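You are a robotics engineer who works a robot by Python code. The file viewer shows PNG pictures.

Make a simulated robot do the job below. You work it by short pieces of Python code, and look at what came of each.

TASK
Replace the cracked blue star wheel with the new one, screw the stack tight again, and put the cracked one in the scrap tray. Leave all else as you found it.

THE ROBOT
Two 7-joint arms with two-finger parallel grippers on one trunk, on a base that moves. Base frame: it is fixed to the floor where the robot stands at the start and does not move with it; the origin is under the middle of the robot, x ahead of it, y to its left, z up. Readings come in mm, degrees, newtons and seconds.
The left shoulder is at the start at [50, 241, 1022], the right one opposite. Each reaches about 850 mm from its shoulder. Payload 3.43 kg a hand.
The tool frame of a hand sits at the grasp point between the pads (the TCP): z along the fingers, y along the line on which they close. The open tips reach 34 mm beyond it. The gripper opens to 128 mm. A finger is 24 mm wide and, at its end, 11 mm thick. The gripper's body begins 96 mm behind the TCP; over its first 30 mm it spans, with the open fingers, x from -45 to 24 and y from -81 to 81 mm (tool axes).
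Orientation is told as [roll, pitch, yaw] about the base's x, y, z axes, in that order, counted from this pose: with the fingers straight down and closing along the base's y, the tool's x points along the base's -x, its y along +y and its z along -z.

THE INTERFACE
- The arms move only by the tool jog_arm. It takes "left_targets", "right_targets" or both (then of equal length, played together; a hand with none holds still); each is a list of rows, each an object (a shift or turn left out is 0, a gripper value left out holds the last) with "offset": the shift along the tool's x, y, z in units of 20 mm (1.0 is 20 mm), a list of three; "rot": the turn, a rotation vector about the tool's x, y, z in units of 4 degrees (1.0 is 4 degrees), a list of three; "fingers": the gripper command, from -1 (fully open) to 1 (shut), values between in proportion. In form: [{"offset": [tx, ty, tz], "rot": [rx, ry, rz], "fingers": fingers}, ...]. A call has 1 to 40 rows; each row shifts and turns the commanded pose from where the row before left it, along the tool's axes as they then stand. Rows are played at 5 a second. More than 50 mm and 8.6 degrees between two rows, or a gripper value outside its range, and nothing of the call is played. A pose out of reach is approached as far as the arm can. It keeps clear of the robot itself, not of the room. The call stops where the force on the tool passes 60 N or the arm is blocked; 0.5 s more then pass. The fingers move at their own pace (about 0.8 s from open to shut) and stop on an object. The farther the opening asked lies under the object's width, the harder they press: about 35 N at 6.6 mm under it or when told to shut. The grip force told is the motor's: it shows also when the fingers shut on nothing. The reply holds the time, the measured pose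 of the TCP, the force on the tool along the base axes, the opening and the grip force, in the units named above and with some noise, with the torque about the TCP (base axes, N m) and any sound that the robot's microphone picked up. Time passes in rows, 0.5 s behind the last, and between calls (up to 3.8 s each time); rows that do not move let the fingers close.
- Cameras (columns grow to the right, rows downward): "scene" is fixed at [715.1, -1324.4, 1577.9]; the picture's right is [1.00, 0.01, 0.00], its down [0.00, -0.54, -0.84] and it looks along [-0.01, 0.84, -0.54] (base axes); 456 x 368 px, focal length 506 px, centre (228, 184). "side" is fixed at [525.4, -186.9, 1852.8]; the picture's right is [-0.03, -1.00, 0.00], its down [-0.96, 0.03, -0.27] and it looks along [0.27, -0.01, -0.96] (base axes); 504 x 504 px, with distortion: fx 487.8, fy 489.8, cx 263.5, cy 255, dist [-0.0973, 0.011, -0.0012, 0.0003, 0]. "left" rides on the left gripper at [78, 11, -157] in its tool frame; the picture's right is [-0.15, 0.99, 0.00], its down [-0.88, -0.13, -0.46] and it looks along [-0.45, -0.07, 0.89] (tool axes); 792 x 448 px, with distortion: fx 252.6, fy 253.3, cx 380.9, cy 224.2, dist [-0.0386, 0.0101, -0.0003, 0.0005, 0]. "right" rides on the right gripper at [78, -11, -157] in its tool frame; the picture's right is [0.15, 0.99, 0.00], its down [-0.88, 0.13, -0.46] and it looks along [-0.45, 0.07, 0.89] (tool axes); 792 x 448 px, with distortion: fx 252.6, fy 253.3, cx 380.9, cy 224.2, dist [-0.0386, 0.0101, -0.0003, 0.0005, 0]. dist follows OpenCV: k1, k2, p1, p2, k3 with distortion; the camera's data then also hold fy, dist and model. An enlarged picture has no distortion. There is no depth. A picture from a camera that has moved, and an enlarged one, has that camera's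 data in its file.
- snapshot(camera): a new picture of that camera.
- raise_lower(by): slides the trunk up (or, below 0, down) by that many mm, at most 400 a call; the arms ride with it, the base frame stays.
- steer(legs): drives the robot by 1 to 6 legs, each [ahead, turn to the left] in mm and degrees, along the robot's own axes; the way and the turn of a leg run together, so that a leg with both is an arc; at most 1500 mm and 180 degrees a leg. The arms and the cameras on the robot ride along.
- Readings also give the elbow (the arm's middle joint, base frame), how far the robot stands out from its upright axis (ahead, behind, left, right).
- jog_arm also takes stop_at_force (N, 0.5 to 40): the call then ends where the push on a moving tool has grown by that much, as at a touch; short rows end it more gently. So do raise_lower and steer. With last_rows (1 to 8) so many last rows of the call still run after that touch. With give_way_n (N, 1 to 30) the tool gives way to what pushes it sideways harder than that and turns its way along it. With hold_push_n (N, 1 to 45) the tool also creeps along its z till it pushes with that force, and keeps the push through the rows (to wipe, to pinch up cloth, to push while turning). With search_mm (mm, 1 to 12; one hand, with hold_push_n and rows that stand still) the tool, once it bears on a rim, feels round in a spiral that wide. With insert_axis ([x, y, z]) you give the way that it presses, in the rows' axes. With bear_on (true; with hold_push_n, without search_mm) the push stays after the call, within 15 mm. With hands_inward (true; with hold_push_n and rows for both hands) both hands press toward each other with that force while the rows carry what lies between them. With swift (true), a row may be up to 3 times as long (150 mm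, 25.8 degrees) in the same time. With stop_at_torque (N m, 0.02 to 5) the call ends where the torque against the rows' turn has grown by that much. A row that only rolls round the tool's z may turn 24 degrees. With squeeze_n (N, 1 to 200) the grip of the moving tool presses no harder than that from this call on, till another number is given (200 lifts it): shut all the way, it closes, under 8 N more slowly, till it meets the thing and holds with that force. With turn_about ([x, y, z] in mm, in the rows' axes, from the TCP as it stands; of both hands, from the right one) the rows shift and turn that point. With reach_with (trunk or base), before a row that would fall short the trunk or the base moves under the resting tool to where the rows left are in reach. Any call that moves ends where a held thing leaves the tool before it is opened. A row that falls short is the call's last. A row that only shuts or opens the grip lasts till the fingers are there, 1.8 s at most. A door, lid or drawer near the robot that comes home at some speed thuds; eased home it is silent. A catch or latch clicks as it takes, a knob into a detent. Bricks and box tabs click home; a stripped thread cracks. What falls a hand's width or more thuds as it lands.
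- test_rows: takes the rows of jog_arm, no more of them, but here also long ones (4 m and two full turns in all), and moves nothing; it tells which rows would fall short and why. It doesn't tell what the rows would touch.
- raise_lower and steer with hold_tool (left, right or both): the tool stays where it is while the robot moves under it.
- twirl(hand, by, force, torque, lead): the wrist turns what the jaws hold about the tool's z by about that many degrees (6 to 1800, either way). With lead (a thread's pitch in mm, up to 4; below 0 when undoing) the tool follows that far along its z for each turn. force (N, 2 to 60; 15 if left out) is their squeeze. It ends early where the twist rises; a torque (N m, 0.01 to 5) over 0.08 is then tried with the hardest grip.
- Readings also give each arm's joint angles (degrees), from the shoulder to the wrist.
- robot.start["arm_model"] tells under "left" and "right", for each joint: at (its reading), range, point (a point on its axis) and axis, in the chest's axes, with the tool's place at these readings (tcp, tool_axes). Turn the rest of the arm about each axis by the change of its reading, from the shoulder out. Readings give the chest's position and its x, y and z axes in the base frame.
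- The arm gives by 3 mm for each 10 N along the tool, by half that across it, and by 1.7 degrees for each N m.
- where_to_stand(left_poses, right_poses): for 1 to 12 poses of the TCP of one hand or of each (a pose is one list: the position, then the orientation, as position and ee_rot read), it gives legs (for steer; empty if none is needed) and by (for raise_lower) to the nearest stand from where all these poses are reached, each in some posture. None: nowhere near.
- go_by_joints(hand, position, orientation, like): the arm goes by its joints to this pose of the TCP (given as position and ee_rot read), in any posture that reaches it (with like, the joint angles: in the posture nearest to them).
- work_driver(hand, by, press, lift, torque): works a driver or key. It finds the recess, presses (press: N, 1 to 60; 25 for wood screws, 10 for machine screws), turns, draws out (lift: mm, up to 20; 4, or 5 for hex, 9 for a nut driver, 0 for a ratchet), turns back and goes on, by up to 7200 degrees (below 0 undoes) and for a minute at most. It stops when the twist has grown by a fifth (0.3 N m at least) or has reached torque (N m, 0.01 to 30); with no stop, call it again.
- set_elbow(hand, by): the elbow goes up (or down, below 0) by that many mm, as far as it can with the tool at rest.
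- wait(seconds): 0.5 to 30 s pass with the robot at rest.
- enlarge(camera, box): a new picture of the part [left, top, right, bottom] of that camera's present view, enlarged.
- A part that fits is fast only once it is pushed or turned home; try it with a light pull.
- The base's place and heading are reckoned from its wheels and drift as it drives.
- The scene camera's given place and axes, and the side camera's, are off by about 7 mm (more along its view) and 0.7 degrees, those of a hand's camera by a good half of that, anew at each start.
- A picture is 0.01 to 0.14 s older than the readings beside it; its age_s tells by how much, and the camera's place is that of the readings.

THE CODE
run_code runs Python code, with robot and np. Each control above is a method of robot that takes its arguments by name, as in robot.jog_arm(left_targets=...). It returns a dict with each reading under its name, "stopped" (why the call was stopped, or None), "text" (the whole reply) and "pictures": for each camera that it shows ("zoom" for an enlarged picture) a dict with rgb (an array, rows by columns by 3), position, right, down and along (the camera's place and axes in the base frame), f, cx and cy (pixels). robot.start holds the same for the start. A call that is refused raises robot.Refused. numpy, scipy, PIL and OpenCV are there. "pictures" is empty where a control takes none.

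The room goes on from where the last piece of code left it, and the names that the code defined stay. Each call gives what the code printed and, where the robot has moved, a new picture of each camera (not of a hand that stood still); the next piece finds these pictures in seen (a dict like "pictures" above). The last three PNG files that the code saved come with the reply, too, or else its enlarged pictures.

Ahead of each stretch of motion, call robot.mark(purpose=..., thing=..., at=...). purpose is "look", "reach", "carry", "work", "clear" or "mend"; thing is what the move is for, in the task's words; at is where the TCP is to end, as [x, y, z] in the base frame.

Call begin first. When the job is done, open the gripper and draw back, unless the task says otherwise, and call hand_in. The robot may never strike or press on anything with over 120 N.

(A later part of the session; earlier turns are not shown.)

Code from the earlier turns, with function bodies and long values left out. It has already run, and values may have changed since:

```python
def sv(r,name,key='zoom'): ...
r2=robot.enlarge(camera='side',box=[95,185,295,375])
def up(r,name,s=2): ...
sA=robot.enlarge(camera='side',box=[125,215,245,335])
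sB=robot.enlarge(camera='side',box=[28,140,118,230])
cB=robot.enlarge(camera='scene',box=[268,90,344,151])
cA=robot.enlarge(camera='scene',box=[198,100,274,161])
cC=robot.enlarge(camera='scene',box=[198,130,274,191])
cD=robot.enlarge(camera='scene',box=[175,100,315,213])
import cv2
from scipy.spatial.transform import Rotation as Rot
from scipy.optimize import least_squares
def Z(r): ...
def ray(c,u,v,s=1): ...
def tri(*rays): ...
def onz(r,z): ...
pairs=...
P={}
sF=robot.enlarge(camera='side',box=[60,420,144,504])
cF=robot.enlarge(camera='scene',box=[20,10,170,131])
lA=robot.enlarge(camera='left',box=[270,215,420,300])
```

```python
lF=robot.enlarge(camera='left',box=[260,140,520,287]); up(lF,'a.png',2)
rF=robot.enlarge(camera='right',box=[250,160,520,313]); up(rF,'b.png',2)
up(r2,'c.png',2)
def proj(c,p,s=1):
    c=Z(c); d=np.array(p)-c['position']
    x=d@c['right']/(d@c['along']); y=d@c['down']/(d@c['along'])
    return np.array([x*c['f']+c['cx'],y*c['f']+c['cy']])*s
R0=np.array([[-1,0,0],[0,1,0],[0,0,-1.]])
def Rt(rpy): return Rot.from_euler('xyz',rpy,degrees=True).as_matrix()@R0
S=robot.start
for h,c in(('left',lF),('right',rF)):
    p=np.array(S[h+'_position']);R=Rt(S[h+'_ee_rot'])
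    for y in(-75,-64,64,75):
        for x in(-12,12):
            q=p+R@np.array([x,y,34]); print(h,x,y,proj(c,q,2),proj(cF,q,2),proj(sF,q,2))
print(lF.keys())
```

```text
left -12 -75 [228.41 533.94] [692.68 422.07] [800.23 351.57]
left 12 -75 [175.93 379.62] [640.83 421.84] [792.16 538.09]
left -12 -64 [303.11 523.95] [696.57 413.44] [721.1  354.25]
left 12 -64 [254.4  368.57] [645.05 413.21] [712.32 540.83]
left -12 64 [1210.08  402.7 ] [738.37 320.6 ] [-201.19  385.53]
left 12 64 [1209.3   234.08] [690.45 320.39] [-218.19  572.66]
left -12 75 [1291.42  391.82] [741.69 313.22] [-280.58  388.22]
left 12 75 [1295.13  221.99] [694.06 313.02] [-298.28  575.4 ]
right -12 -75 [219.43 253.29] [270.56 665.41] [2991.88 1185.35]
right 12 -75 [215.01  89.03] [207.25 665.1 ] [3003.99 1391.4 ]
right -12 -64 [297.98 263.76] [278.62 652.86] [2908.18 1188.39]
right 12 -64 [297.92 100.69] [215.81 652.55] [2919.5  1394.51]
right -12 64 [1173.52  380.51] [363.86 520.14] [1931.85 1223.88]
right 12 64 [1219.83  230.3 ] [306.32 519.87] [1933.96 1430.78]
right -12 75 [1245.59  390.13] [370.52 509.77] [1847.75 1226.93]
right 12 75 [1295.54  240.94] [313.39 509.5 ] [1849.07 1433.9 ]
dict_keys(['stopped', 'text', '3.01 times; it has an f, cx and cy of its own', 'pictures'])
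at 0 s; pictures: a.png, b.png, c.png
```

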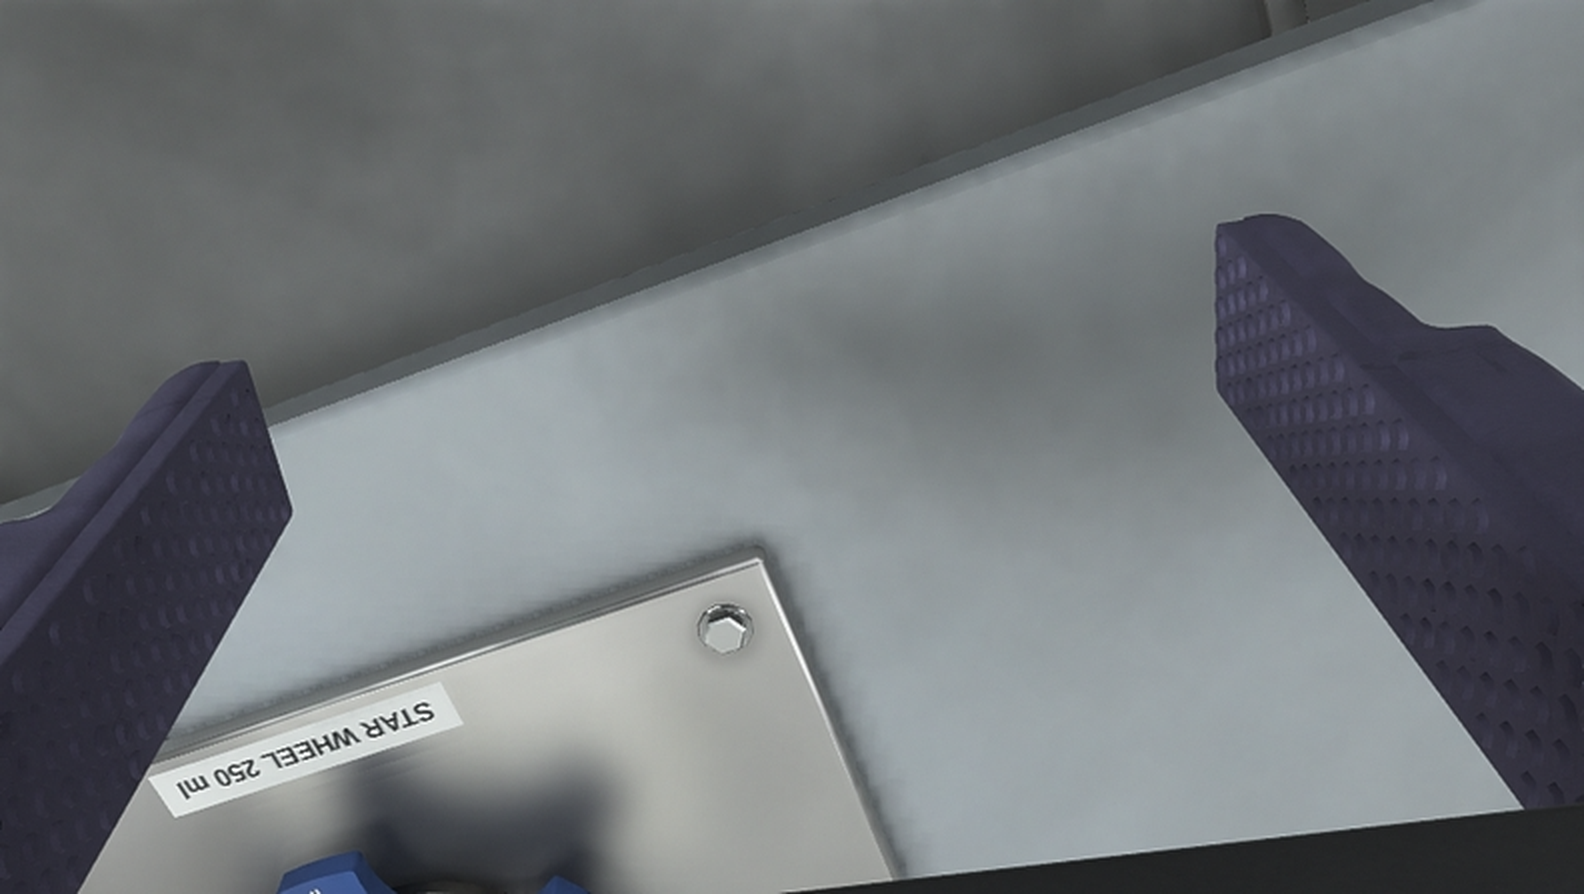

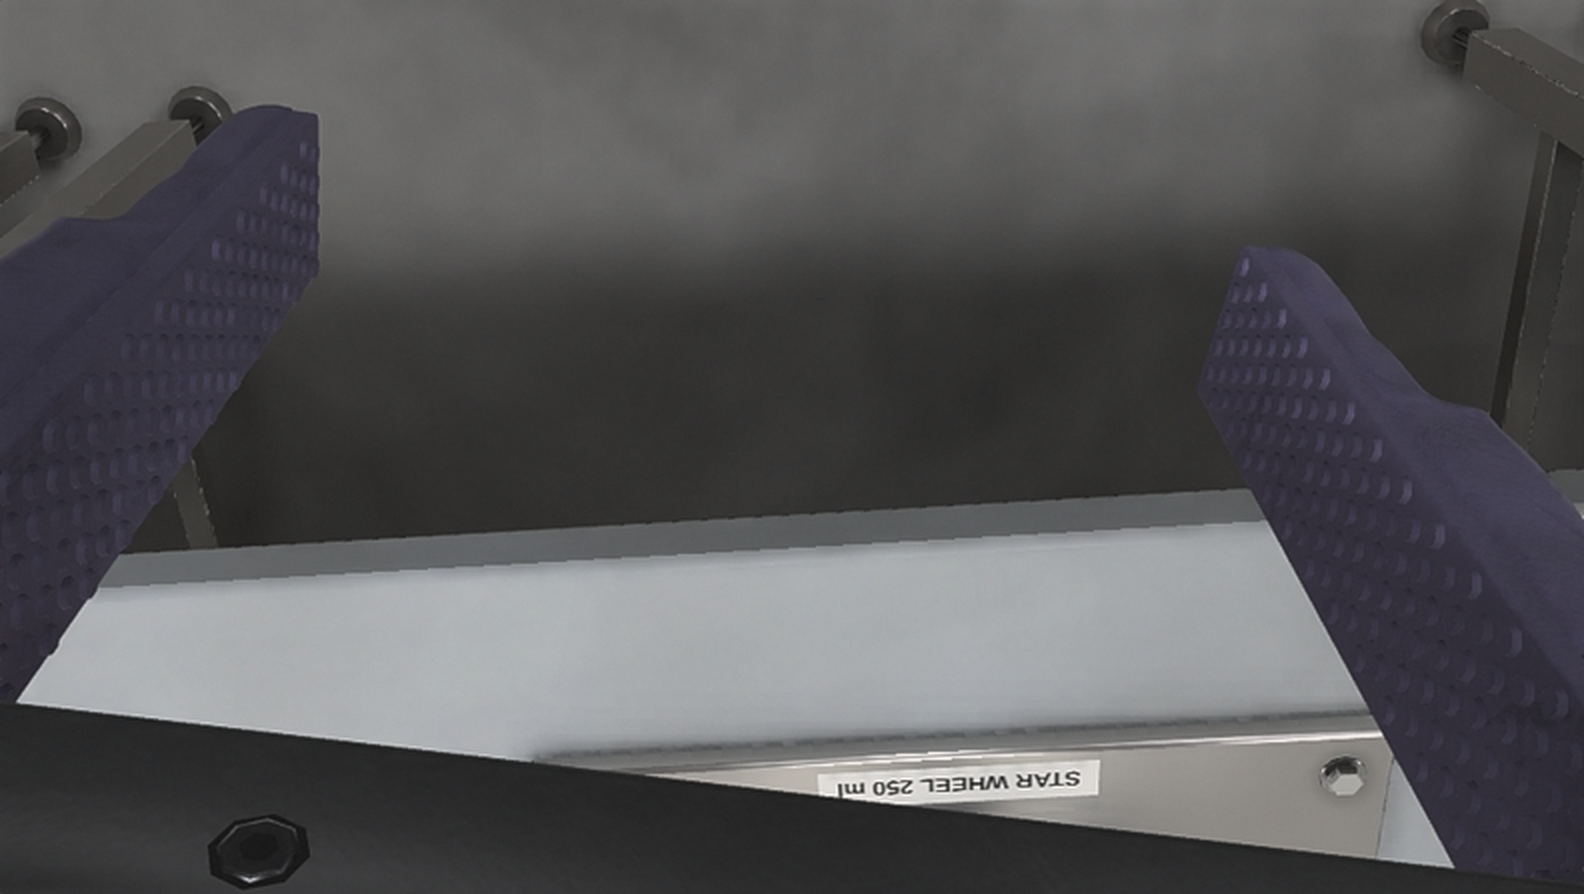

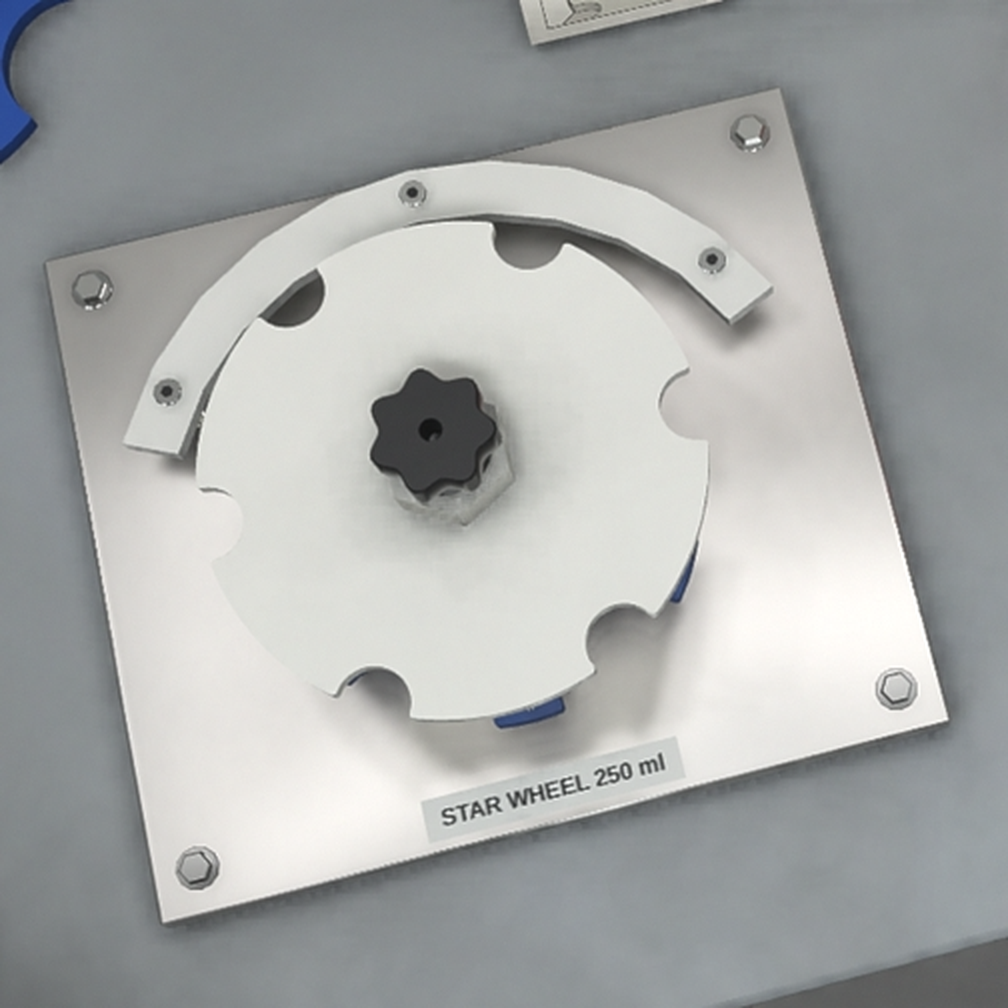

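```python
CN=['scene','side','left','right']
def axes(c):
    c=Z(c); M=np.array([c['right'],c['down'],c['along']],float).T
    U,_,V=np.linalg.svd(M); return U@V
def corr(c,x):
    c=dict(Z(c)); M=axes(c)
    c['position']=np.array(c['position'],float)+M@x[:3]
    M=M@Rot.from_rotvec(np.radians(x[3:6])).as_matrix()
    c['right'],c['down'],c['along']=M.T
    return c
obs=[]  # (cam, pic, name, u,v, sigma_px) in native pixel
def add(cam,pic,name,u,v,s,sig=1.0): obs.append((cam,Z(pic),name,u/s,v/s,sig))
for k,(a,b) in pairs.items():
    if k.startswith('b_'): continue
    add('side',a[0],k,a[1],a[2],a[3]); add('scene',b[0],k,b[1],b[2],b[3])
for k,a,b in(('b_nr',(895,688),(219,635)),('b_nl',(194,867),(99,298)),('b_fr',(749,128),(823,562))):
    add('side',r2,k,*a,2); add('scene',cD,k,*b,2)
add('left',lF,'b_nl',725,636,2); add('right',rF,'b_nl',1345,781,2); add('left',lF,'p_nl',760,563,2)
for k,l,r_,s_,c_ in(('l_nl',(442,682),(1099,759),(429,842),(105,405)),('l_fl',(464,726),(1098,796),(421,802),(143,402)),('l_nr',(149,776),(817,775),(685,778),(146,530)),('l_fr',(175,817),None,(677,737),(186,526))):
    add('left',lF,k,*l,2,.7); add('side',r2,k,*s_,2,.7); add('scene',cD,k,*c_,2,.7)
    if r_: add('right',rF,k,*r_,2,.7)
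known={}
def tip(h,x,y,z=34,S=S):
    n=f"{h}{x},{y},{z},{S['t']}"; known[n]=np.array(S[h+'_position'])+Rt(S[h+'_ee_rot'])@np.array([x,y,z]); return n
for (x,y),l,r_ in(((12,-64),(245,361),(318,114)),((-12,-64),(293,514),(318,274)),((-12,64),(1217,389),(1198,391)),((12,64),(1216,224),(1243,246))):
    add('left',lF,tip('left',x,y),*l,2,1.5); add('right',rF,tip('right',x,y),*r_,2,1.5)
add('scene',cF,tip('right',12,64),279,546,2); add('scene',cF,tip('right',-12,64),335,546,2); add('scene',cF,tip('right',-12,-64),249,681,2,1.5)
add('scene',cF,tip('left',-12,64),704,347,2,1.5); add('scene',cF,tip('left',-12,-64),662,440,2,1.5)
add('side',sF,tip('left',-12,-75),775,328,2,5); add('side',sF,tip('left',12,-75),767,512,2,5)
levels=[['w%d'%i for i in range(1,11)],['b_nr','b_nl','b_fr'],['p_nr','p_nl','p_fr','p_fl','l_nl','l_fl','l_nr','l_fr'],['nh%d'%i for i in range(1,7)],['nb2','nb3','nb4','nt_a','nt_b','nt_c','nt_d'],['rail1','rail2']]
verts=[('nh2','nb2'),('nh3','nb3'),('nh4','nb4')]
CX={c:np.zeros(6) for c in CN}
def BA(verbose=True):
    global CX,P
    names=sorted({o[2] for o in obs if o[2] not in known})
    p0=[]
    for n in names:
        p0.append(tri(*[ray(corr(o[1],CX[o[0]]),o[3],o[4]) for o in obs if o[2]==n])[0])
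    x0=np.r_[np.concatenate([CX[c] for c in CN]),np.ravel(p0)]
    Ms=np.array([axes(o[1]) for o in obs]); Ps=np.array([o[1]['position'] for o in obs],float)
    ci=np.array([CN.index(o[0]) for o in obs]); fs=np.array([o[1]['f'] for o in obs]); cs=np.array([[o[1]['cx'],o[1]['cy']] for o in obs]); uv=np.array([o[3:5] for o in obs]); sg=np.array([o[5] for o in obs])
    def res(x):
        cx=x[:24].reshape(4,6); pts=dict(zip(names,x[24:].reshape(-1,3))); pts.update(known)
        X=np.array([pts[o[2]] for o in obs])
        d=np.einsum('nji,nj->ni',Ms,X-Ps)-cx[ci,:3]
        Rc=Rot.from_rotvec(np.radians(cx[:,3:])).as_matrix()
        d=np.einsum('nji,nj->ni',Rc[ci],d)
        r=list(((d[:,:2]/d[:,2:]*fs[:,None]+cs-uv)/sg[:,None]).ravel())
        for i in range(4):
            k=1 if i<2 else .55
            r+=list(cx[i,:3]/(np.array([5,5,8])*k))+list(cx[i,3:]/(.5*k))
        for L in levels:
            z=np.array([pts[n][2] for n in L]); r+=list((z-z.mean())/.2)
        for a,b in verts: r+=list((pts[a]-pts[b])[:2]/.15)
        return np.array(r)
    s=least_squares(res,x0,loss='soft_l1',f_scale=2)
    CX=dict(zip(CN,s.x[:24].reshape(4,6))); P=dict(zip(names,s.x[24:].reshape(-1,3)))
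    sd=np.sqrt(np.diag(np.linalg.inv(s.jac.T@s.jac)))
    for i,c in enumerate(CN): print(c,CX[c],sd[6*i:6*i+6])
    r=res(s.x)
    for i,o in enumerate(obs):
        if np.abs(r[2*i:2*i+2]).max()>1.5: print('res',o[0],o[2],r[2*i:2*i+2])
    if verbose:
        for i,n in enumerate(names): print(n,P[n],sd[24+3*i:27+3*i])
BA()
```

```text
scene [ -2.22  -2.79 -12.11   0.24   0.73   0.2 ] [3.54 2.42 4.62 0.1  0.13 0.11]
side [-1.48  0.39 -4.62 -0.15  0.5   0.01] [2.64 2.26 2.64 0.13 0.16 0.14]
left [ 0.58  1.34  3.33  0.09 -0.08 -0.09] [0.71 0.65 0.62 0.16 0.17 0.14]
right [-3.05 -2.82  0.72 -0.29 -0.01  0.02] [0.63 0.57 0.66 0.13 0.14 0.14]
res left left-12,64,34,0.0 [-0.32  1.68]
b_fr [ 923.97 -161.7   835.91] [2.12 1.52 1.26]
b_nl [604.15  74.66 835.89] [1.05 0.92 1.25]
b_nr [ 669.52 -217.6   835.92] [1.4  1.27 1.25]
knob [ 744.69  -47.39 1005.31] [1.36 1.01 1.02]
l_fl [629.36 -16.93 830.17] [1.08 0.85 1.16]
l_fr [ 652.62 -124.51  830.07] [1.19 0.98 1.17]
l_nl [611.82 -20.5  830.08] [1.03 0.82 1.16]
l_nr [ 635.09 -127.89  830.05] [1.14 0.89 1.16]
nb2 [1000.68  214.18  828.19] [2.25 1.98 1.62]
nb3 [975.7  219.92 828.19] [2.17 1.95 1.62]
nb4 [968.34 243.89 828.23] [2.15 2.   1.62]
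nh1 [1017.69  232.84  904.  ] [2.32 2.08 1.48]
nh2 [1000.67  214.19  904.03] [2.25 1.98 1.47]
nh3 [975.68 219.93 904.02] [2.16 1.94 1.47]
nh4 [968.34 243.87 904.01] [2.15 2.   1.47]
nh5 [985.4  262.24 904.01] [2.22 2.1  1.48]
nh6 [1010.39  256.98  904.01] [2.3  2.13 1.48]
nt_a [1032.13  157.66  828.18] [2.38 1.95 1.62]
nt_b [1005.29  149.16  828.19] [2.29 1.87 1.62]
nt_bb [1005.93  149.39  818.21] [2.3  1.91 1.75]
nt_c [942.44 163.76 828.2 ] [2.07 1.77 1.62]
nt_cb [942.83 164.13 818.26] [2.08 1.82 1.72]
nt_d [922.49 182.5  828.22] [2.   1.78 1.62]
p_fl [873.4  152.71 830.05] [1.93 1.71 1.17]
p_fr [ 946.56 -175.87  830.02] [2.22 1.62 1.17]
p_nl [582.59  88.88 830.05] [1.03 0.92 1.17]
p_nr [ 655.56 -239.67  830.02] [1.4  1.36 1.17]
rail1 [ 851.32 -145.27  871.22] [1.86 1.4  1.43]
rail2 [885.56 -16.64 871.19] [1.92 1.48 1.43]
w1 [ 780.55 -138.71  952.57] [1.53 1.06 0.94]
w10 [805.64  28.78 952.62] [1.54 1.13 0.95]
w2 [ 751.1  -145.28  952.59] [1.44 1.03 0.94]
w3 [ 683.84 -124.05  952.55] [1.23 0.94 0.94]
w4 [ 663.57 -101.24  952.54] [1.15 0.91 0.94]
w5 [647.82 -33.09 952.59] [1.08 0.87 0.94]
w6 [657.4   -4.58 952.62] [1.1  0.89 0.94]
w7 [832.35 -91.16 952.63] [1.66 1.12 0.95]
w8 [841.96 -61.71 952.64] [1.68 1.14 0.95]
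w9 [825.95   6.66 952.56] [1.63 1.14 0.95]
whb1 [737.11 -71.56 952.76] [1.36 1.   1.07]
whb2 [720.22 -52.95 952.76] [1.3  0.98 1.07]
at 0 s; pictures: none, as the robot has not moved
```

```python
cT=robot.enlarge(camera='scene',box=[190,160,448,368]); up(cT,'a.png')
sT=robot.enlarge(camera='side',box=[290,120,504,334]); up(sT,'b.png')
cR=robot.enlarge(camera='scene',box=[0,0,456,368]); up(cR,'c.png',3)
```

```text
at 0 s; pictures: a.png, b.png, c.png
```

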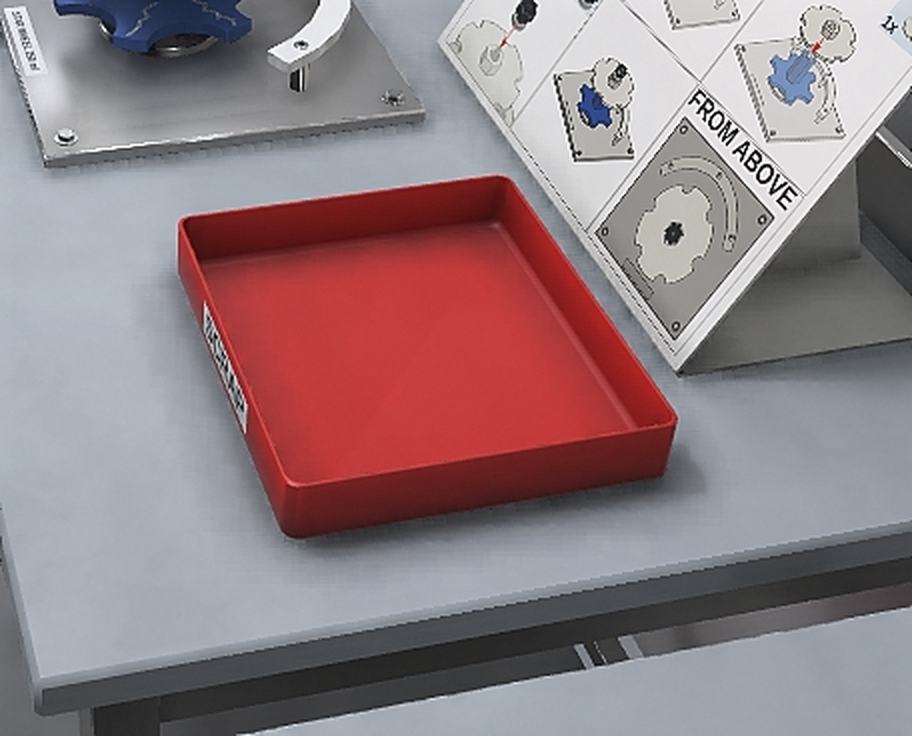

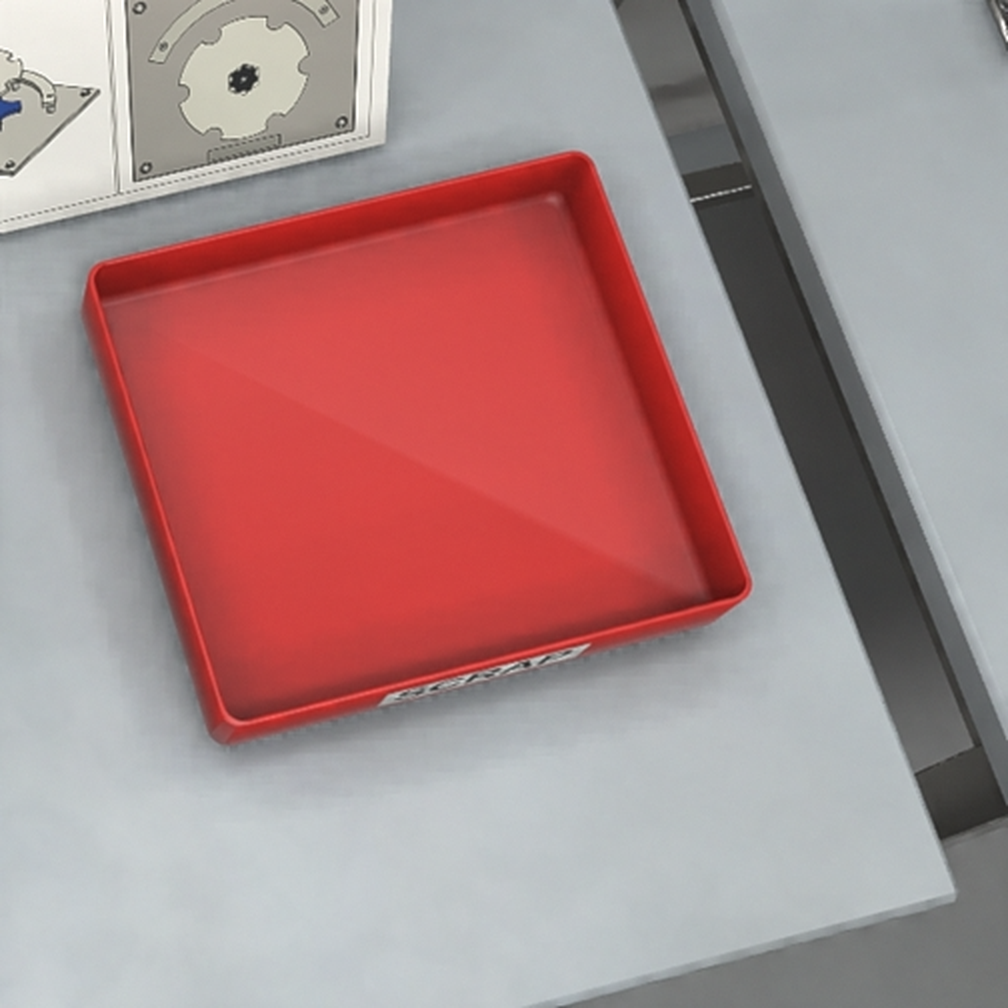

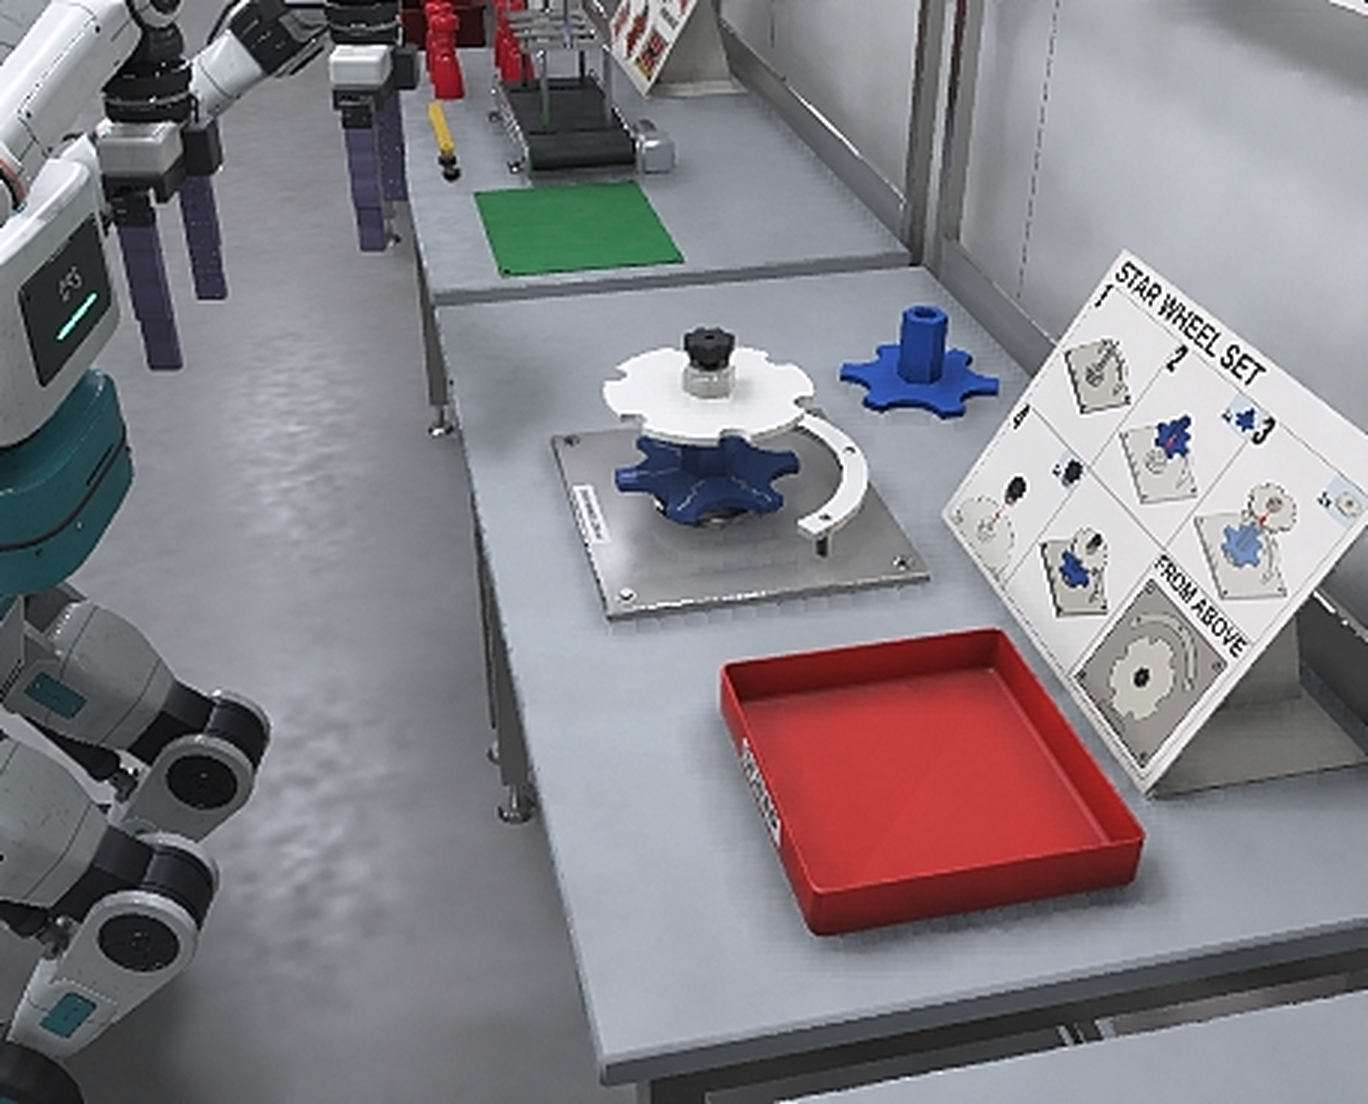

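```python
def cr(cam,pic,u,v,s=1): return ray(corr(pic,CX[cam]),u,v,s)
T=[]
for a,b in(((92,266),(507,177)),((587,154),(676,420)),((750,593),(292,485)),((229,721),(181,219))):
    p,e=tri(cr('side',sT,*a,2),cr('scene',cT,*b,2)); T.append(p); print(p,e)
print('tray centre',np.mean(T,0))
print('table corner',tri(cr('side',sT,957,891,2),cr('scene',cT,38,684,2)))
for uv in((436,308),(923,266)): print('table',onz(cr('scene',cR,*uv,3),818))
sp=S['pictures']['side']
print('sign TL',tri(cr('side',sp,166,61),cr('scene',cR,1123,249,3)))
print('sign BL',tri(cr('side',sp,199,186),cr('scene',cR,941,514,3)))
print('sign BR',tri(cr('side',sp,375,148),cr('scene',cR,1147,790,3)))
rp=S['pictures']['right'];lp=S['pictures']['left']
print('knee R hub',tri(cr('right',rp,476,76),cr('scene',cR,138,943,3)))
print('chest led',tri(cr('right',rp,583,8),cr('scene',cR,58,338,3)),tri(cr('right',rp,694,26),cr('scene',cR,95,296,3)))
C=np.array([744.7,-47.4]); N=np.array([993.0,238.5])
L=[[*C,985,0,0,12.6],[*C,1100,0,0,12.6],[*C,930,0,0,12.6],[*N,885,0,0,-12.9],[*N,960,0,0,-12.9],[700,280,860,0,0,12.6]]
Rr=[[*C,1020,0,0,12.6],[*C,1100,0,0,12.6],[*C,930,0,0,12.6],[880,-450,890,0,0,-20],[880,-450,980,0,0,-20],[660,-330,865,0,0,12.6]]
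print(robot.where_to_stand(left_poses=L,right_poses=Rr)['text'])
print(robot.where_to_stand(left_poses=L+[[860,-430,890,0,0,-47]])['text'])
print(robot.where_to_stand(right_poses=Rr+[[*N,885,0,0,47]])['text'])
```

```text
[ 981.63 -313.07  863.9 ] [0.4, 0.4]
[1034.09 -561.27  866.47] [0.4, 0.4]
[ 806.58 -611.31  864.58] [0.5, 0.5]
[ 752.2  -362.53  864.09] [0.4, 0.4]
tray centre [ 893.62 -462.05  864.76]
table corner (array([ 668.96, -708.88,  818.4 ]), [0.7, 0.7])
table [410.71 453.66 818.  ]
table [1047.33  597.72  818.  ]
sign TL (array([1119.39,  -28.69, 1084.6 ]), [0.9, 0.9])
sign BL (array([975.3 , -61.94, 825.04]), [2.1, 2.1])
sign BR (array([1062.83, -474.99,  830.72]), [2.8, 2.8])
knee R hub (array([ 51.82, 145.09,  52.69]), [69.8, 69.8])
chest led (array([ 149.14,  -50.76, 1004.98]), [1.9, 1.9]) (array([ 147.66,   51.17, 1003.14]), [0.1, 0.1])
legs: None
by: None
legs: [[0.0, -14.0], [309.2, 0.0], [0.0, -46.0]]
by: 0.0
legs: [[0.0, -26.6], [335.4, 0.0], [0.0, 116.6]]
by: 0.0
at 0 s; pictures: scene, side
```

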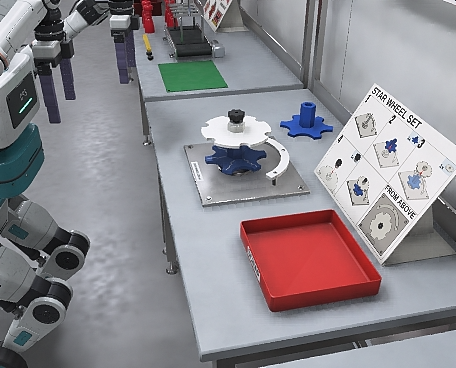

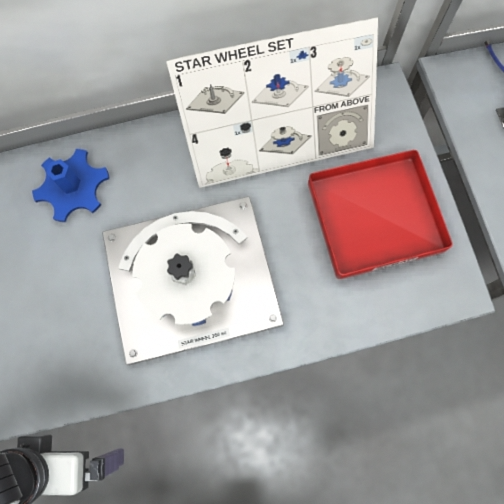

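```python
AM=S['arm_model']
def rod(a,t):
    K=np.array([[0,-a[2],a[1]],[a[2],0,-a[0]],[-a[1],a[0],0]]); return np.eye(3)+np.sin(t)*K+(1-np.cos(t))*K@K
AMn={h:dict(at=np.array(AM[h]['at']),pt=np.array(AM[h]['point']),ax=np.array([np.array(a)/np.linalg.norm(a) for a in AM[h]['axis']]),tcp=np.array(AM[h]['tcp']),R=np.array(AM[h]['tool_axes']).T,rg=np.array(AM[h]['range'])) for h in AM}
def fk(h,q,full=False):
    m=AMn[h];R=np.eye(3);t=np.zeros(3);pts=[];axs=[]
    for i in range(7):
        pts.append(R@m['pt'][i]+t);axs.append(R@m['ax'][i])
        Ri=rod(m['ax'][i],np.radians(q[i]-m['at'][i])); t=R@(m['pt'][i]-Ri@m['pt'][i])+t; R=R@Ri
    return (R@m['tcp']+t,R@m['R'],np.array(pts),np.array(axs))
def ik(h,p,R,q0,marg=3,it=150):
    q=np.array(q0,float);rg=AMn[h]['rg'];lo=rg[:,0]+marg;hi=rg[:,1]-marg
    def f(q):
        a,B,pts,axs=fk(h,q); return np.r_[a-p,200*Rot.from_matrix(B@R.T).as_rotvec()]
    def J(q):
        a,B,pts,axs=fk(h,q); return np.r_[np.cross(axs,a-pts).T,200*axs.T]*np.pi/180
    s=least_squares(f,np.clip(q,lo+.01,hi-.01),J,bounds=(lo,hi),max_nfev=it)
    return s.x,np.linalg.norm(s.fun)
def chk(h,poses,stand,zc,q0=None,pr=True):
    Rb=Rot.from_euler('z',stand[2],degrees=True).as_matrix();o=np.array([stand[0],stand[1],zc]);q=AMn[h]['at'] if q0 is None else q0;E=[]
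    for p in poses:
        q,e=ik(h,Rb.T@(np.array(p[:3])-o),Rb.T@Rt(p[3:]),q);E.append(e)
        if pr: print(h,np.round(p),np.round(q),round(e,1),'elbow',np.round(Rb@fk(h,q)[2][3]+o))
    return max(E)
en=np.array([np.cos(np.radians(12.52)),np.sin(np.radians(12.52))]);e0=np.array([669,-708.9])@en
for st in((300,0,0),(330,-20,0),(330,-40,-10)):
  for zc in(1022,1120):
    print(st,zc,'edge dist',e0-np.array(st[:2])@en)
    chk('left',L,st,zc);chk('right',Rr,st,zc)
print(robot.where_to_stand(left_poses=L)['text'])
print(robot.where_to_stand(right_poses=Rr)['text'])
print(robot.where_to_stand(left_poses=L[3:5],right_poses=Rr[3:5])['text'])
print(robot.where_to_stand(left_poses=L[3:5],right_poses=Rr[:2])['text'])
```

```text
.   0.   0. -13.] [ 106.   15.  -89.   33.  -90.   96. -169.] 50.7 elbow [ 643.  303. 1104.]
left [700. 280. 860.   0.   0.  13.] [  86.   61.  -70.  115.  -85.  105. -113.] 0.0 elbow [ 516.  504. 1016.]
right [ 745.  -47. 1020.    0.    0.   13.] [ 124.   15.  -95.   78.  -59.  101. -128.] 0.0 elbow [ 603. -304. 1190.]
right [ 745.  -47. 1100.    0.    0.   13.] [ 129.   10.  -90.   63.  -57.  112. -133.] 0.0 elbow [ 591. -276. 1214.]
right [745. -47. 930.   0.   0.  13.] [ 121.   18. -104.   89.  -61.   87. -126.] 0.0 elbow [ 611. -317. 1173.]
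right [ 880 -450  890    0    0  -20] [ 106.   45. -101.   49.  -82.   97. -156.] 4.8 elbow [ 576. -445. 1083.]
right [ 880 -450  980    0    0  -20] [ 110.   34.  -91.   29.  -91.  110. -166.] 0.7 elbow [ 600. -400. 1115.]
right [ 660. -330.  865.    0.    0.   13.] [  81.   73.  -63.  122.  -83.  106. -144.] 0.0 elbow [ 456. -533. 1014.]
(300, 0, 0) 1120 edge dist 206.549705980336
left [745. -47. 985.   0.   0.  13.] [107.   3. -93.  78. -73.  91. -93.] 0.0 elbow [ 648.  237. 1209.]
left [ 745.  -47. 1100.    0.    0.   13.] [120.  -0. -92.  66. -62. 100. -99.] 0.0 elbow [ 619.  219. 1274.]
left [745. -47. 930.   0.   0.  13.] [103.   3. -98.  81. -76.  85. -91.] 0.0 elbow [ 654.  238. 1185.]
left [993. 238. 885.   0.   0. -13.] [  91.   16.  -94.   35.  -90.   82. -169.] 36.3 elbow [ 654.  307. 1125.]
left [993. 238. 960.   0.   0. -13.] [  97.   16.  -92.   35.  -90.   89. -169.] 39.4 elbow [ 651.  308. 1158.]
left [700. 280. 860.   0.   0.  13.] [  79.   63.  -82.  117.  -95.   91. -114.] 0.0 elbow [ 505.  509. 1093.]
right [ 745.  -47. 1020.    0.    0.   13.] [ 111.   19.  -93.   90.  -70.   94. -122.] 0.0 elbow [ 629. -324. 1229.]
right [ 745.  -47. 1100.    0.    0.   13.] [ 120.   16.  -93.   81.  -62.  100. -126.] 0.0 elbow [ 612. -310. 1273.]
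right [745. -47. 930.   0.   0.  13.] [ 102.   20.  -97.   95.  -79.   86. -119.] 0.0 elbow [ 642. -329. 1181.]
right [ 880 -450  890    0    0  -20] [  93.   48.  -95.   53.  -87.   88. -154.] 4.7 elbow [ 574. -457. 1130.]
right [ 880 -450  980    0    0  -20] [ 103.   44.  -95.   47.  -86.   98. -157.] 1.9 elbow [ 580. -443. 1170.]
right [ 660. -330.  865.    0.    0.   13.] [  68.   75.  -70.  124.  -95.   92. -145.] 0.0 elbow [ 442. -537. 1091.]
(330, -20, 0) 1022 edge dist 181.59870194822747
left [745. -47. 985.   0.   0.  13.] [117.   6. -88.  79. -64.  99. -91.] 0.0 elbow [ 656.  234. 1165.]
left [ 745.  -47. 1100.    0.    0.   13.] [ 128.   -0.  -85.   59.  -58.  112. -100.] 0.0 elbow [ 623.  199. 1214.]
left [745. -47. 930.   0.   0.  13.] [109.   7. -87.  85. -71.  97. -88.] 0.0 elbow [ 672.  241. 1125.]
left [993. 238. 885.   0.   0. -13.] [  99.   21.  -89.   41.  -90.   95. -169.] 27.5 elbow [ 673.  314. 1070.]
left [993. 238. 960.   0.   0. -13.] [ 106.   20.  -87.   39.  -90.  100. -169.] 36.7 elbow [ 667.  307. 1103.]
left [700. 280. 860.   0.   0.  13.] [  70.   65.  -51.  121.  -87.  112. -113.] 0.0 elbow [522. 494. 983.]
right [ 745.  -47. 1020.    0.    0.   13.] [ 126.   14.  -95.   83.  -56.   99. -123.] 0.0 elbow [ 628. -319. 1201.]
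right [ 745.  -47. 1100.    0.    0.   13.] [ 129.   10.  -87.   69.  -56.  111. -126.] 0.0 elbow [ 620. -293. 1216.]
right [745. -47. 930.   0.   0.  13.] [ 121.   16. -102.   94.  -60.   86. -119.] 0.0 elbow [ 641. -329. 1176.]
right [ 880 -450  890    0    0  -20] [ 109.   50. -103.   62.  -80.   97. -149.] 0.8 elbow [ 583. -487. 1087.]
right [ 880 -450  980    0    0  -20] [ 118.   44. -105.   51.  -78.  106. -154.] 0.8 elbow [ 592. -462. 1128.]
right [ 660. -330.  865.    0.    0.   13.] [ 111.   76.  -95.  129.  -77.   98. -139.] 0.0 elbow [ 469. -557. 1053.]
(330, -20, 0) 1120 edge dist 181.59870194822747
left [745. -47. 985.   0.   0.  13.] [107.   8. -91.  89. -74.  91. -87.] 0.0 elbow [ 677.  245. 1208.]
left [ 745.  -47. 1100.    0.    0.   13.] [120.   6. -89.  77. -61. 100. -93.] 0.0 elbow [ 648.  231. 1276.]
left [745. -47. 930.   0.   0.  13.] [102.   8. -96.  91. -78.  86. -86.] 0.0 elbow [ 683.  246. 1184.]
left [993. 238. 885.   0.   0. -13.] [  91.   21.  -93.   42.  -90.   85. -169.] 22.8 elbow [ 676.  316. 1125.]
left [993. 238. 960.   0.   0. -13.] [  97.   21.  -90.   42.  -90.   93. -169.] 25.7 elbow [ 674.  315. 1158.]
left [700. 280. 860.   0.   0.  13.] [  84.   70.  -88.  123.  -94.   88. -115.] 0.0 elbow [ 503.  506. 1108.]
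right [ 745.  -47. 1020.    0.    0.   13.] [ 113.   17.  -93.   94.  -68.   93. -116.] 0.0 elbow [ 659. -335. 1235.]
right [ 745.  -47. 1100.    0.    0.   13.] [ 121.   15.  -91.   86.  -60.   99. -120.] 0.0 elbow [ 640. -323. 1279.]
right [745. -47. 930.   0.   0.  13.] [ 102.   18.  -96.   99.  -79.   86. -112.] 0.0 elbow [ 674. -339. 1183.]
right [ 880 -450  890    0    0  -20] [  94.   53.  -96.   66.  -87.   88. -147.] 0.6 elbow [ 582. -496. 1133.]
right [ 880 -450  980    0    0  -20] [ 104.   51.  -96.   62.  -85.   99. -149.] 0.2 elbow [ 585. -489. 1169.]
right [ 660. -330.  865.    0.    0.   13.] [  77.   77.  -80.  131.  -94.   90. -139.] 0.0 elbow [ 466. -559. 1104.]
(330, -40, -10) 1022 edge dist 185.93430979504535
left [745. -47. 985.   0.   0.  13.] [112.  22. -81.  93. -68. 105. -81.] 0.0 elbow [ 706.  238. 1135.]
left [ 745.  -47. 1100.    0.    0.   13.] [129.  16. -86.  75. -56. 112. -91.] 0.0 elbow [ 665.  215. 1213.]
left [745. -47. 930.   0.   0.  13.] [ 122.   23. -102.   99.  -61.   87.  -85.] 0.0 elbow [ 686.  247. 1173.]
left [993. 238. 885.   0.   0. -13.] [ 100.   39.  -89.   51.  -90.   99. -169.] 12.8 elbow [ 697.  324. 1065.]
left [993. 238. 960.   0.   0. -13.] [ 107.   37.  -88.   48.  -90.  105. -169.] 21.1 elbow [ 695.  314. 1099.]
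left [700. 280. 860.   0.   0.  13.] [ 102.   90.  -86.  128.  -80.  102. -118.] 0.0 elbow [ 496.  490. 1028.]
right [ 745.  -47. 1020.    0.    0.   13.] [ 126.   -2.  -94.   68.  -55.   98. -131.] 0.1 elbow [ 590. -300. 1202.]
right [ 745.  -47. 1100.    0.    0.   13.] [ 134.   -7.  -96.   52.  -48.  107. -139.] 0.5 elbow [ 564. -266. 1233.]
right [745. -47. 930.   0.   0.  13.] [ 117.    1.  -96.   80.  -62.   89. -125.] 0.0 elbow [ 614. -318. 1160.]
right [ 880 -450  890    0    0  -20] [ 105.   31. -100.   49.  -79.   96. -152.] 3.5 elbow [ 578. -472. 1089.]
right [ 880 -450  980    0    0  -20] [ 105.   22.  -77.   33.  -98.  112. -159.] 1.6 elbow [ 599. -432. 1105.]
right [ 660. -330.  865.    0.    0.   13.] [  81.   54.  -63.  121.  -85.  110. -136.] 0.0 elbow [ 490. -556.  999.]
(330, -40, -10) 1120 edge dist 185.93430979504535
left [745. -47. 985.   0.   0.  13.] [103.  25. -87. 102. -77.  96. -79.] 0.0 elbow [ 719.  250. 1185.]
left [ 745.  -47. 1100.    0.    0.   13.] [118.  22. -86.  91. -63. 103. -84.] 0.0 elbow [ 694.  239. 1260.]
left [745. -47. 930.   0.   0.  13.] [ 99.  25. -91. 105. -82.  90. -78.] 0.0 elbow [ 722.  252. 1162.]
left [993. 238. 885.   0.   0. -13.] [  91.   41.  -92.   53.  -90.   88. -169.] 8.8 elbow [ 698.  329. 1123.]
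left [993. 238. 960.   0.   0. -13.] [  98.   40.  -90.   52.  -90.   96. -169.] 11.2 elbow [ 698.  327. 1154.]
left [700. 280. 860.   0.   0.  13.] [  82.   91.  -87.  130.  -93.   86. -119.] 0.0 elbow [ 488.  492. 1119.]
right [ 745.  -47. 1020.    0.    0.   13.] [ 115.    1.  -95.   81.  -65.   90. -124.] 0.0 elbow [ 618. -320. 1250.]
right [ 745.  -47. 1100.    0.    0.   13.] [ 123.   -1.  -92.   71.  -58.   97. -129.] 0.0 elbow [ 599. -306. 1287.]
right [745. -47. 930.   0.   0.  13.] [ 105.    1.  -99.   86.  -74.   83. -120.] 0.0 elbow [ 636. -326. 1197.]
right [ 880 -450  890    0    0  -20] [  95.   33.  -99.   54.  -84.   87. -149.] 3.2 elbow [ 577. -483. 1138.]
right [ 880 -450  980    0    0  -20] [ 103.   30.  -98.   49.  -81.   96. -152.] 1.7 elbow [ 580. -471. 1180.]
right [ 660. -330.  865.    0.    0.   13.] [  68.   56.  -68.  123.  -99.   99. -138.] 0.0 elbow [ 471. -559. 1055.]
legs: [[300.0, 0.0], [0.0, -60.0]]
by: 0.0
legs: [[0.0, -21.8], [403.9, 0.0], [0.0, 21.8]]
by: 200.0
legs: None
by: None
legs: None
by: None
at 0 s; pictures: scene, side
```

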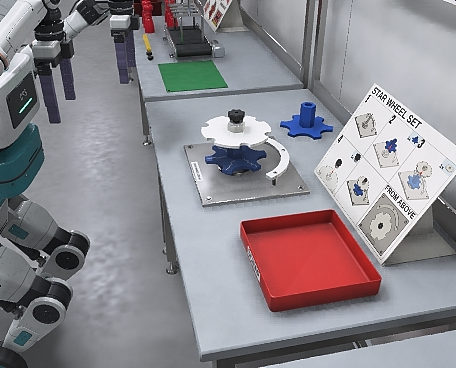

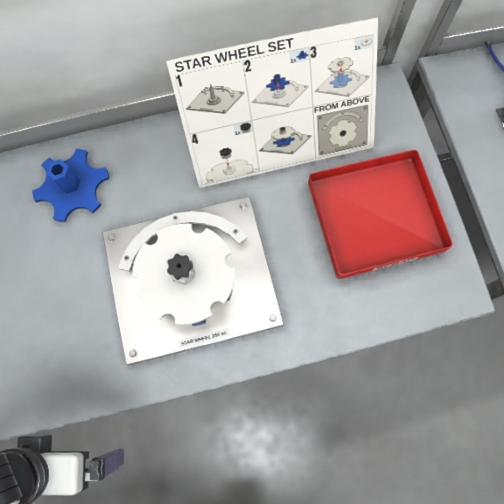

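```python
def cp(cam,pic,p,s=1): return proj(corr(pic,CX[cam]),p,s)
def zat(r,xy):
    o,d=r; t=(np.array(xy)-o[:2])@d[:2]/(d[:2]@d[:2]); return o+d*t
print('white hub top',zat(cr('scene',cA,428,323,2),P['whb1'][:2]))
print('white bottom',zat(cr('scene',cA,496,583,2),P['w2'][:2]))
lob=[onz(cr('side',sA,*uv,2),1005.3) for uv in((568,421),(525,339),(438,322),(362,382),(358,472),(434,529),(526,505))]
for p in lob: print(p,np.hypot(*(p[:2]-C)),np.degrees(np.arctan2(*(p[:2]-C)[::-1])),np.degrees(np.arctan2(*(p[:2]-C)[::-1]))%(360/7))
print('lobe bottom',zat(cr('scene',cA,461,256,2),lob[0][:2]),'lobe top',zat(cr('scene',cA,461,195,2),lob[0][:2]))
print('washer top',zat(cr('scene',cA,460,288,2),C+[0,-19]),'bottom',zat(cr('scene',cA,460,310,2),C+[0,-19]))
L=[[*C,990,0,0,-47.4],[*C,1060,0,0,-47.4],[680,260,865,0,0,12.6],[*N,960,0,-25,-12.9],[*N,880,0,-25,-12.9],[*C,1080,0,-25,-47.4],[*C,920,0,-25,-47.4]]
Rr=[[*C,1018,0,0,-26],[*C,1070,0,0,-26],[670,-320,862,0,0,-26],[*C,920,0,-15,12.6],[*C,1080,0,-15,12.6],[885,-458,980,0,-15,-20],[885,-458,885,0,-15,-20]]
chk('left',L,(290,0,0),1132);chk('right',Rr,(290,0,0),1132)
print(Rt([0,-25,0]))
rB=robot.enlarge(camera='right',box=[370,0,792,130]); up(rB,'a.png',2)
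cBody=robot.enlarge(camera='scene',box=[0,40,200,240]); up(cBody,'b.png',3)
```

```text
white hub top [736.98 -71.56 973.  ]
white bottom [ 751.3  -145.29  945.1 ]
[ 744.68  -71.19 1005.3 ] 23.79161800766905 -90.04834419935298 12.808798657789879
[ 763.45  -61.73 1005.3 ] 23.602143805192302 -37.39230949414949 14.036261934421944
[ 767.91  -42.74 1005.3 ] 23.674611316927027 11.361601787585762 11.361601787585762
[ 754.87  -26.43 1005.3 ] 23.309209071463837 64.13649851734488 12.707927088773445
[ 734.75  -25.94 1005.3 ] 23.657406096199242 114.873256831191 12.016113974048139
[ 721.59  -42.51 1005.3 ] 23.622480749382067 168.0424803734373 13.756766087722994
[ 726.26  -62.24 1005.3 ] 23.670342815546494 -141.17412283582578 13.111591449888508
lobe bottom [744.36 -71.18 989.74] lobe top [ 744.17  -71.18 1004.94]
washer top [744.35 -66.39 979.39] bottom [744.43 -66.39 973.81]
left [745. -47. 990.   0.   0. -47.] [ 101.    2.  -87.   76.  -80.   96. -153.] 0.0 elbow [ 645.  234. 1192.]
left [ 745.  -47. 1060.    0.    0.  -47.] [ 109.    1.  -86.   70.  -73.  100. -156.] 0.0 elbow [ 632.  225. 1236.]
left [680. 260. 865.   0.   0.  13.] [  83.   61.  -88.  119.  -95.   88. -109.] 0.0 elbow [ 505.  504. 1112.]
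left [993. 238. 960.   0. -25. -13.] [  93.   29.  -88.   56.  -96.   71. -166.] 0.0 elbow [ 619.  376. 1148.]
left [993. 238. 880.   0. -25. -13.] [  84.   29.  -85.   56. -102.   64. -165.] 0.0 elbow [ 618.  376. 1103.]
left [ 745.  -47. 1080.    0.  -25.  -47.] [ 109.   17.  -82.   98.  -85.   81. -144.] 0.0 elbow [ 625.  315. 1231.]
left [745. -47. 920.   0. -25. -47.] [  93.   19.  -93.  106. -105.   69. -137.] 0.1 elbow [ 639.  324. 1145.]
right [ 745.  -47. 1018.    0.    0.  -26.] [111.  19. -96.  88. -70.  92. -85.] 0.0 elbow [ 621. -321. 1238.]
right [ 745.  -47. 1070.    0.    0.  -26.] [117.  17. -95.  84. -65.  96. -87.] 0.0 elbow [ 611. -314. 1266.]
right [ 670 -320  862    0    0  -26] [  90.   72.  -97.  120.  -93.   84. -106.] 0.0 elbow [ 456. -529. 1130.]
right [745. -47. 920.   0. -15.  13.] [  94.   25.  -91.  108. -101.   84. -109.] 0.0 elbow [ 628. -356. 1151.]
right [ 745.  -47. 1080.    0.  -15.   13.] [ 112.   23.  -84.   99.  -81.   95. -116.] 0.0 elbow [ 611. -345. 1243.]
right [ 885 -458  980    0  -15  -20] [  99.   55.  -91.   67.  -96.   86. -148.] 0.1 elbow [ 533. -482. 1164.]
right [ 885 -458  885    0  -15  -20] [  88.   56.  -91.   69.  -98.   75. -146.] 0.0 elbow [ 531. -486. 1126.]
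[[-0.91  0.    0.42]
 [ 0.    1.    0.  ]
 [-0.42  0.   -0.91]]
at 0 s; pictures: a.png, b.png
```

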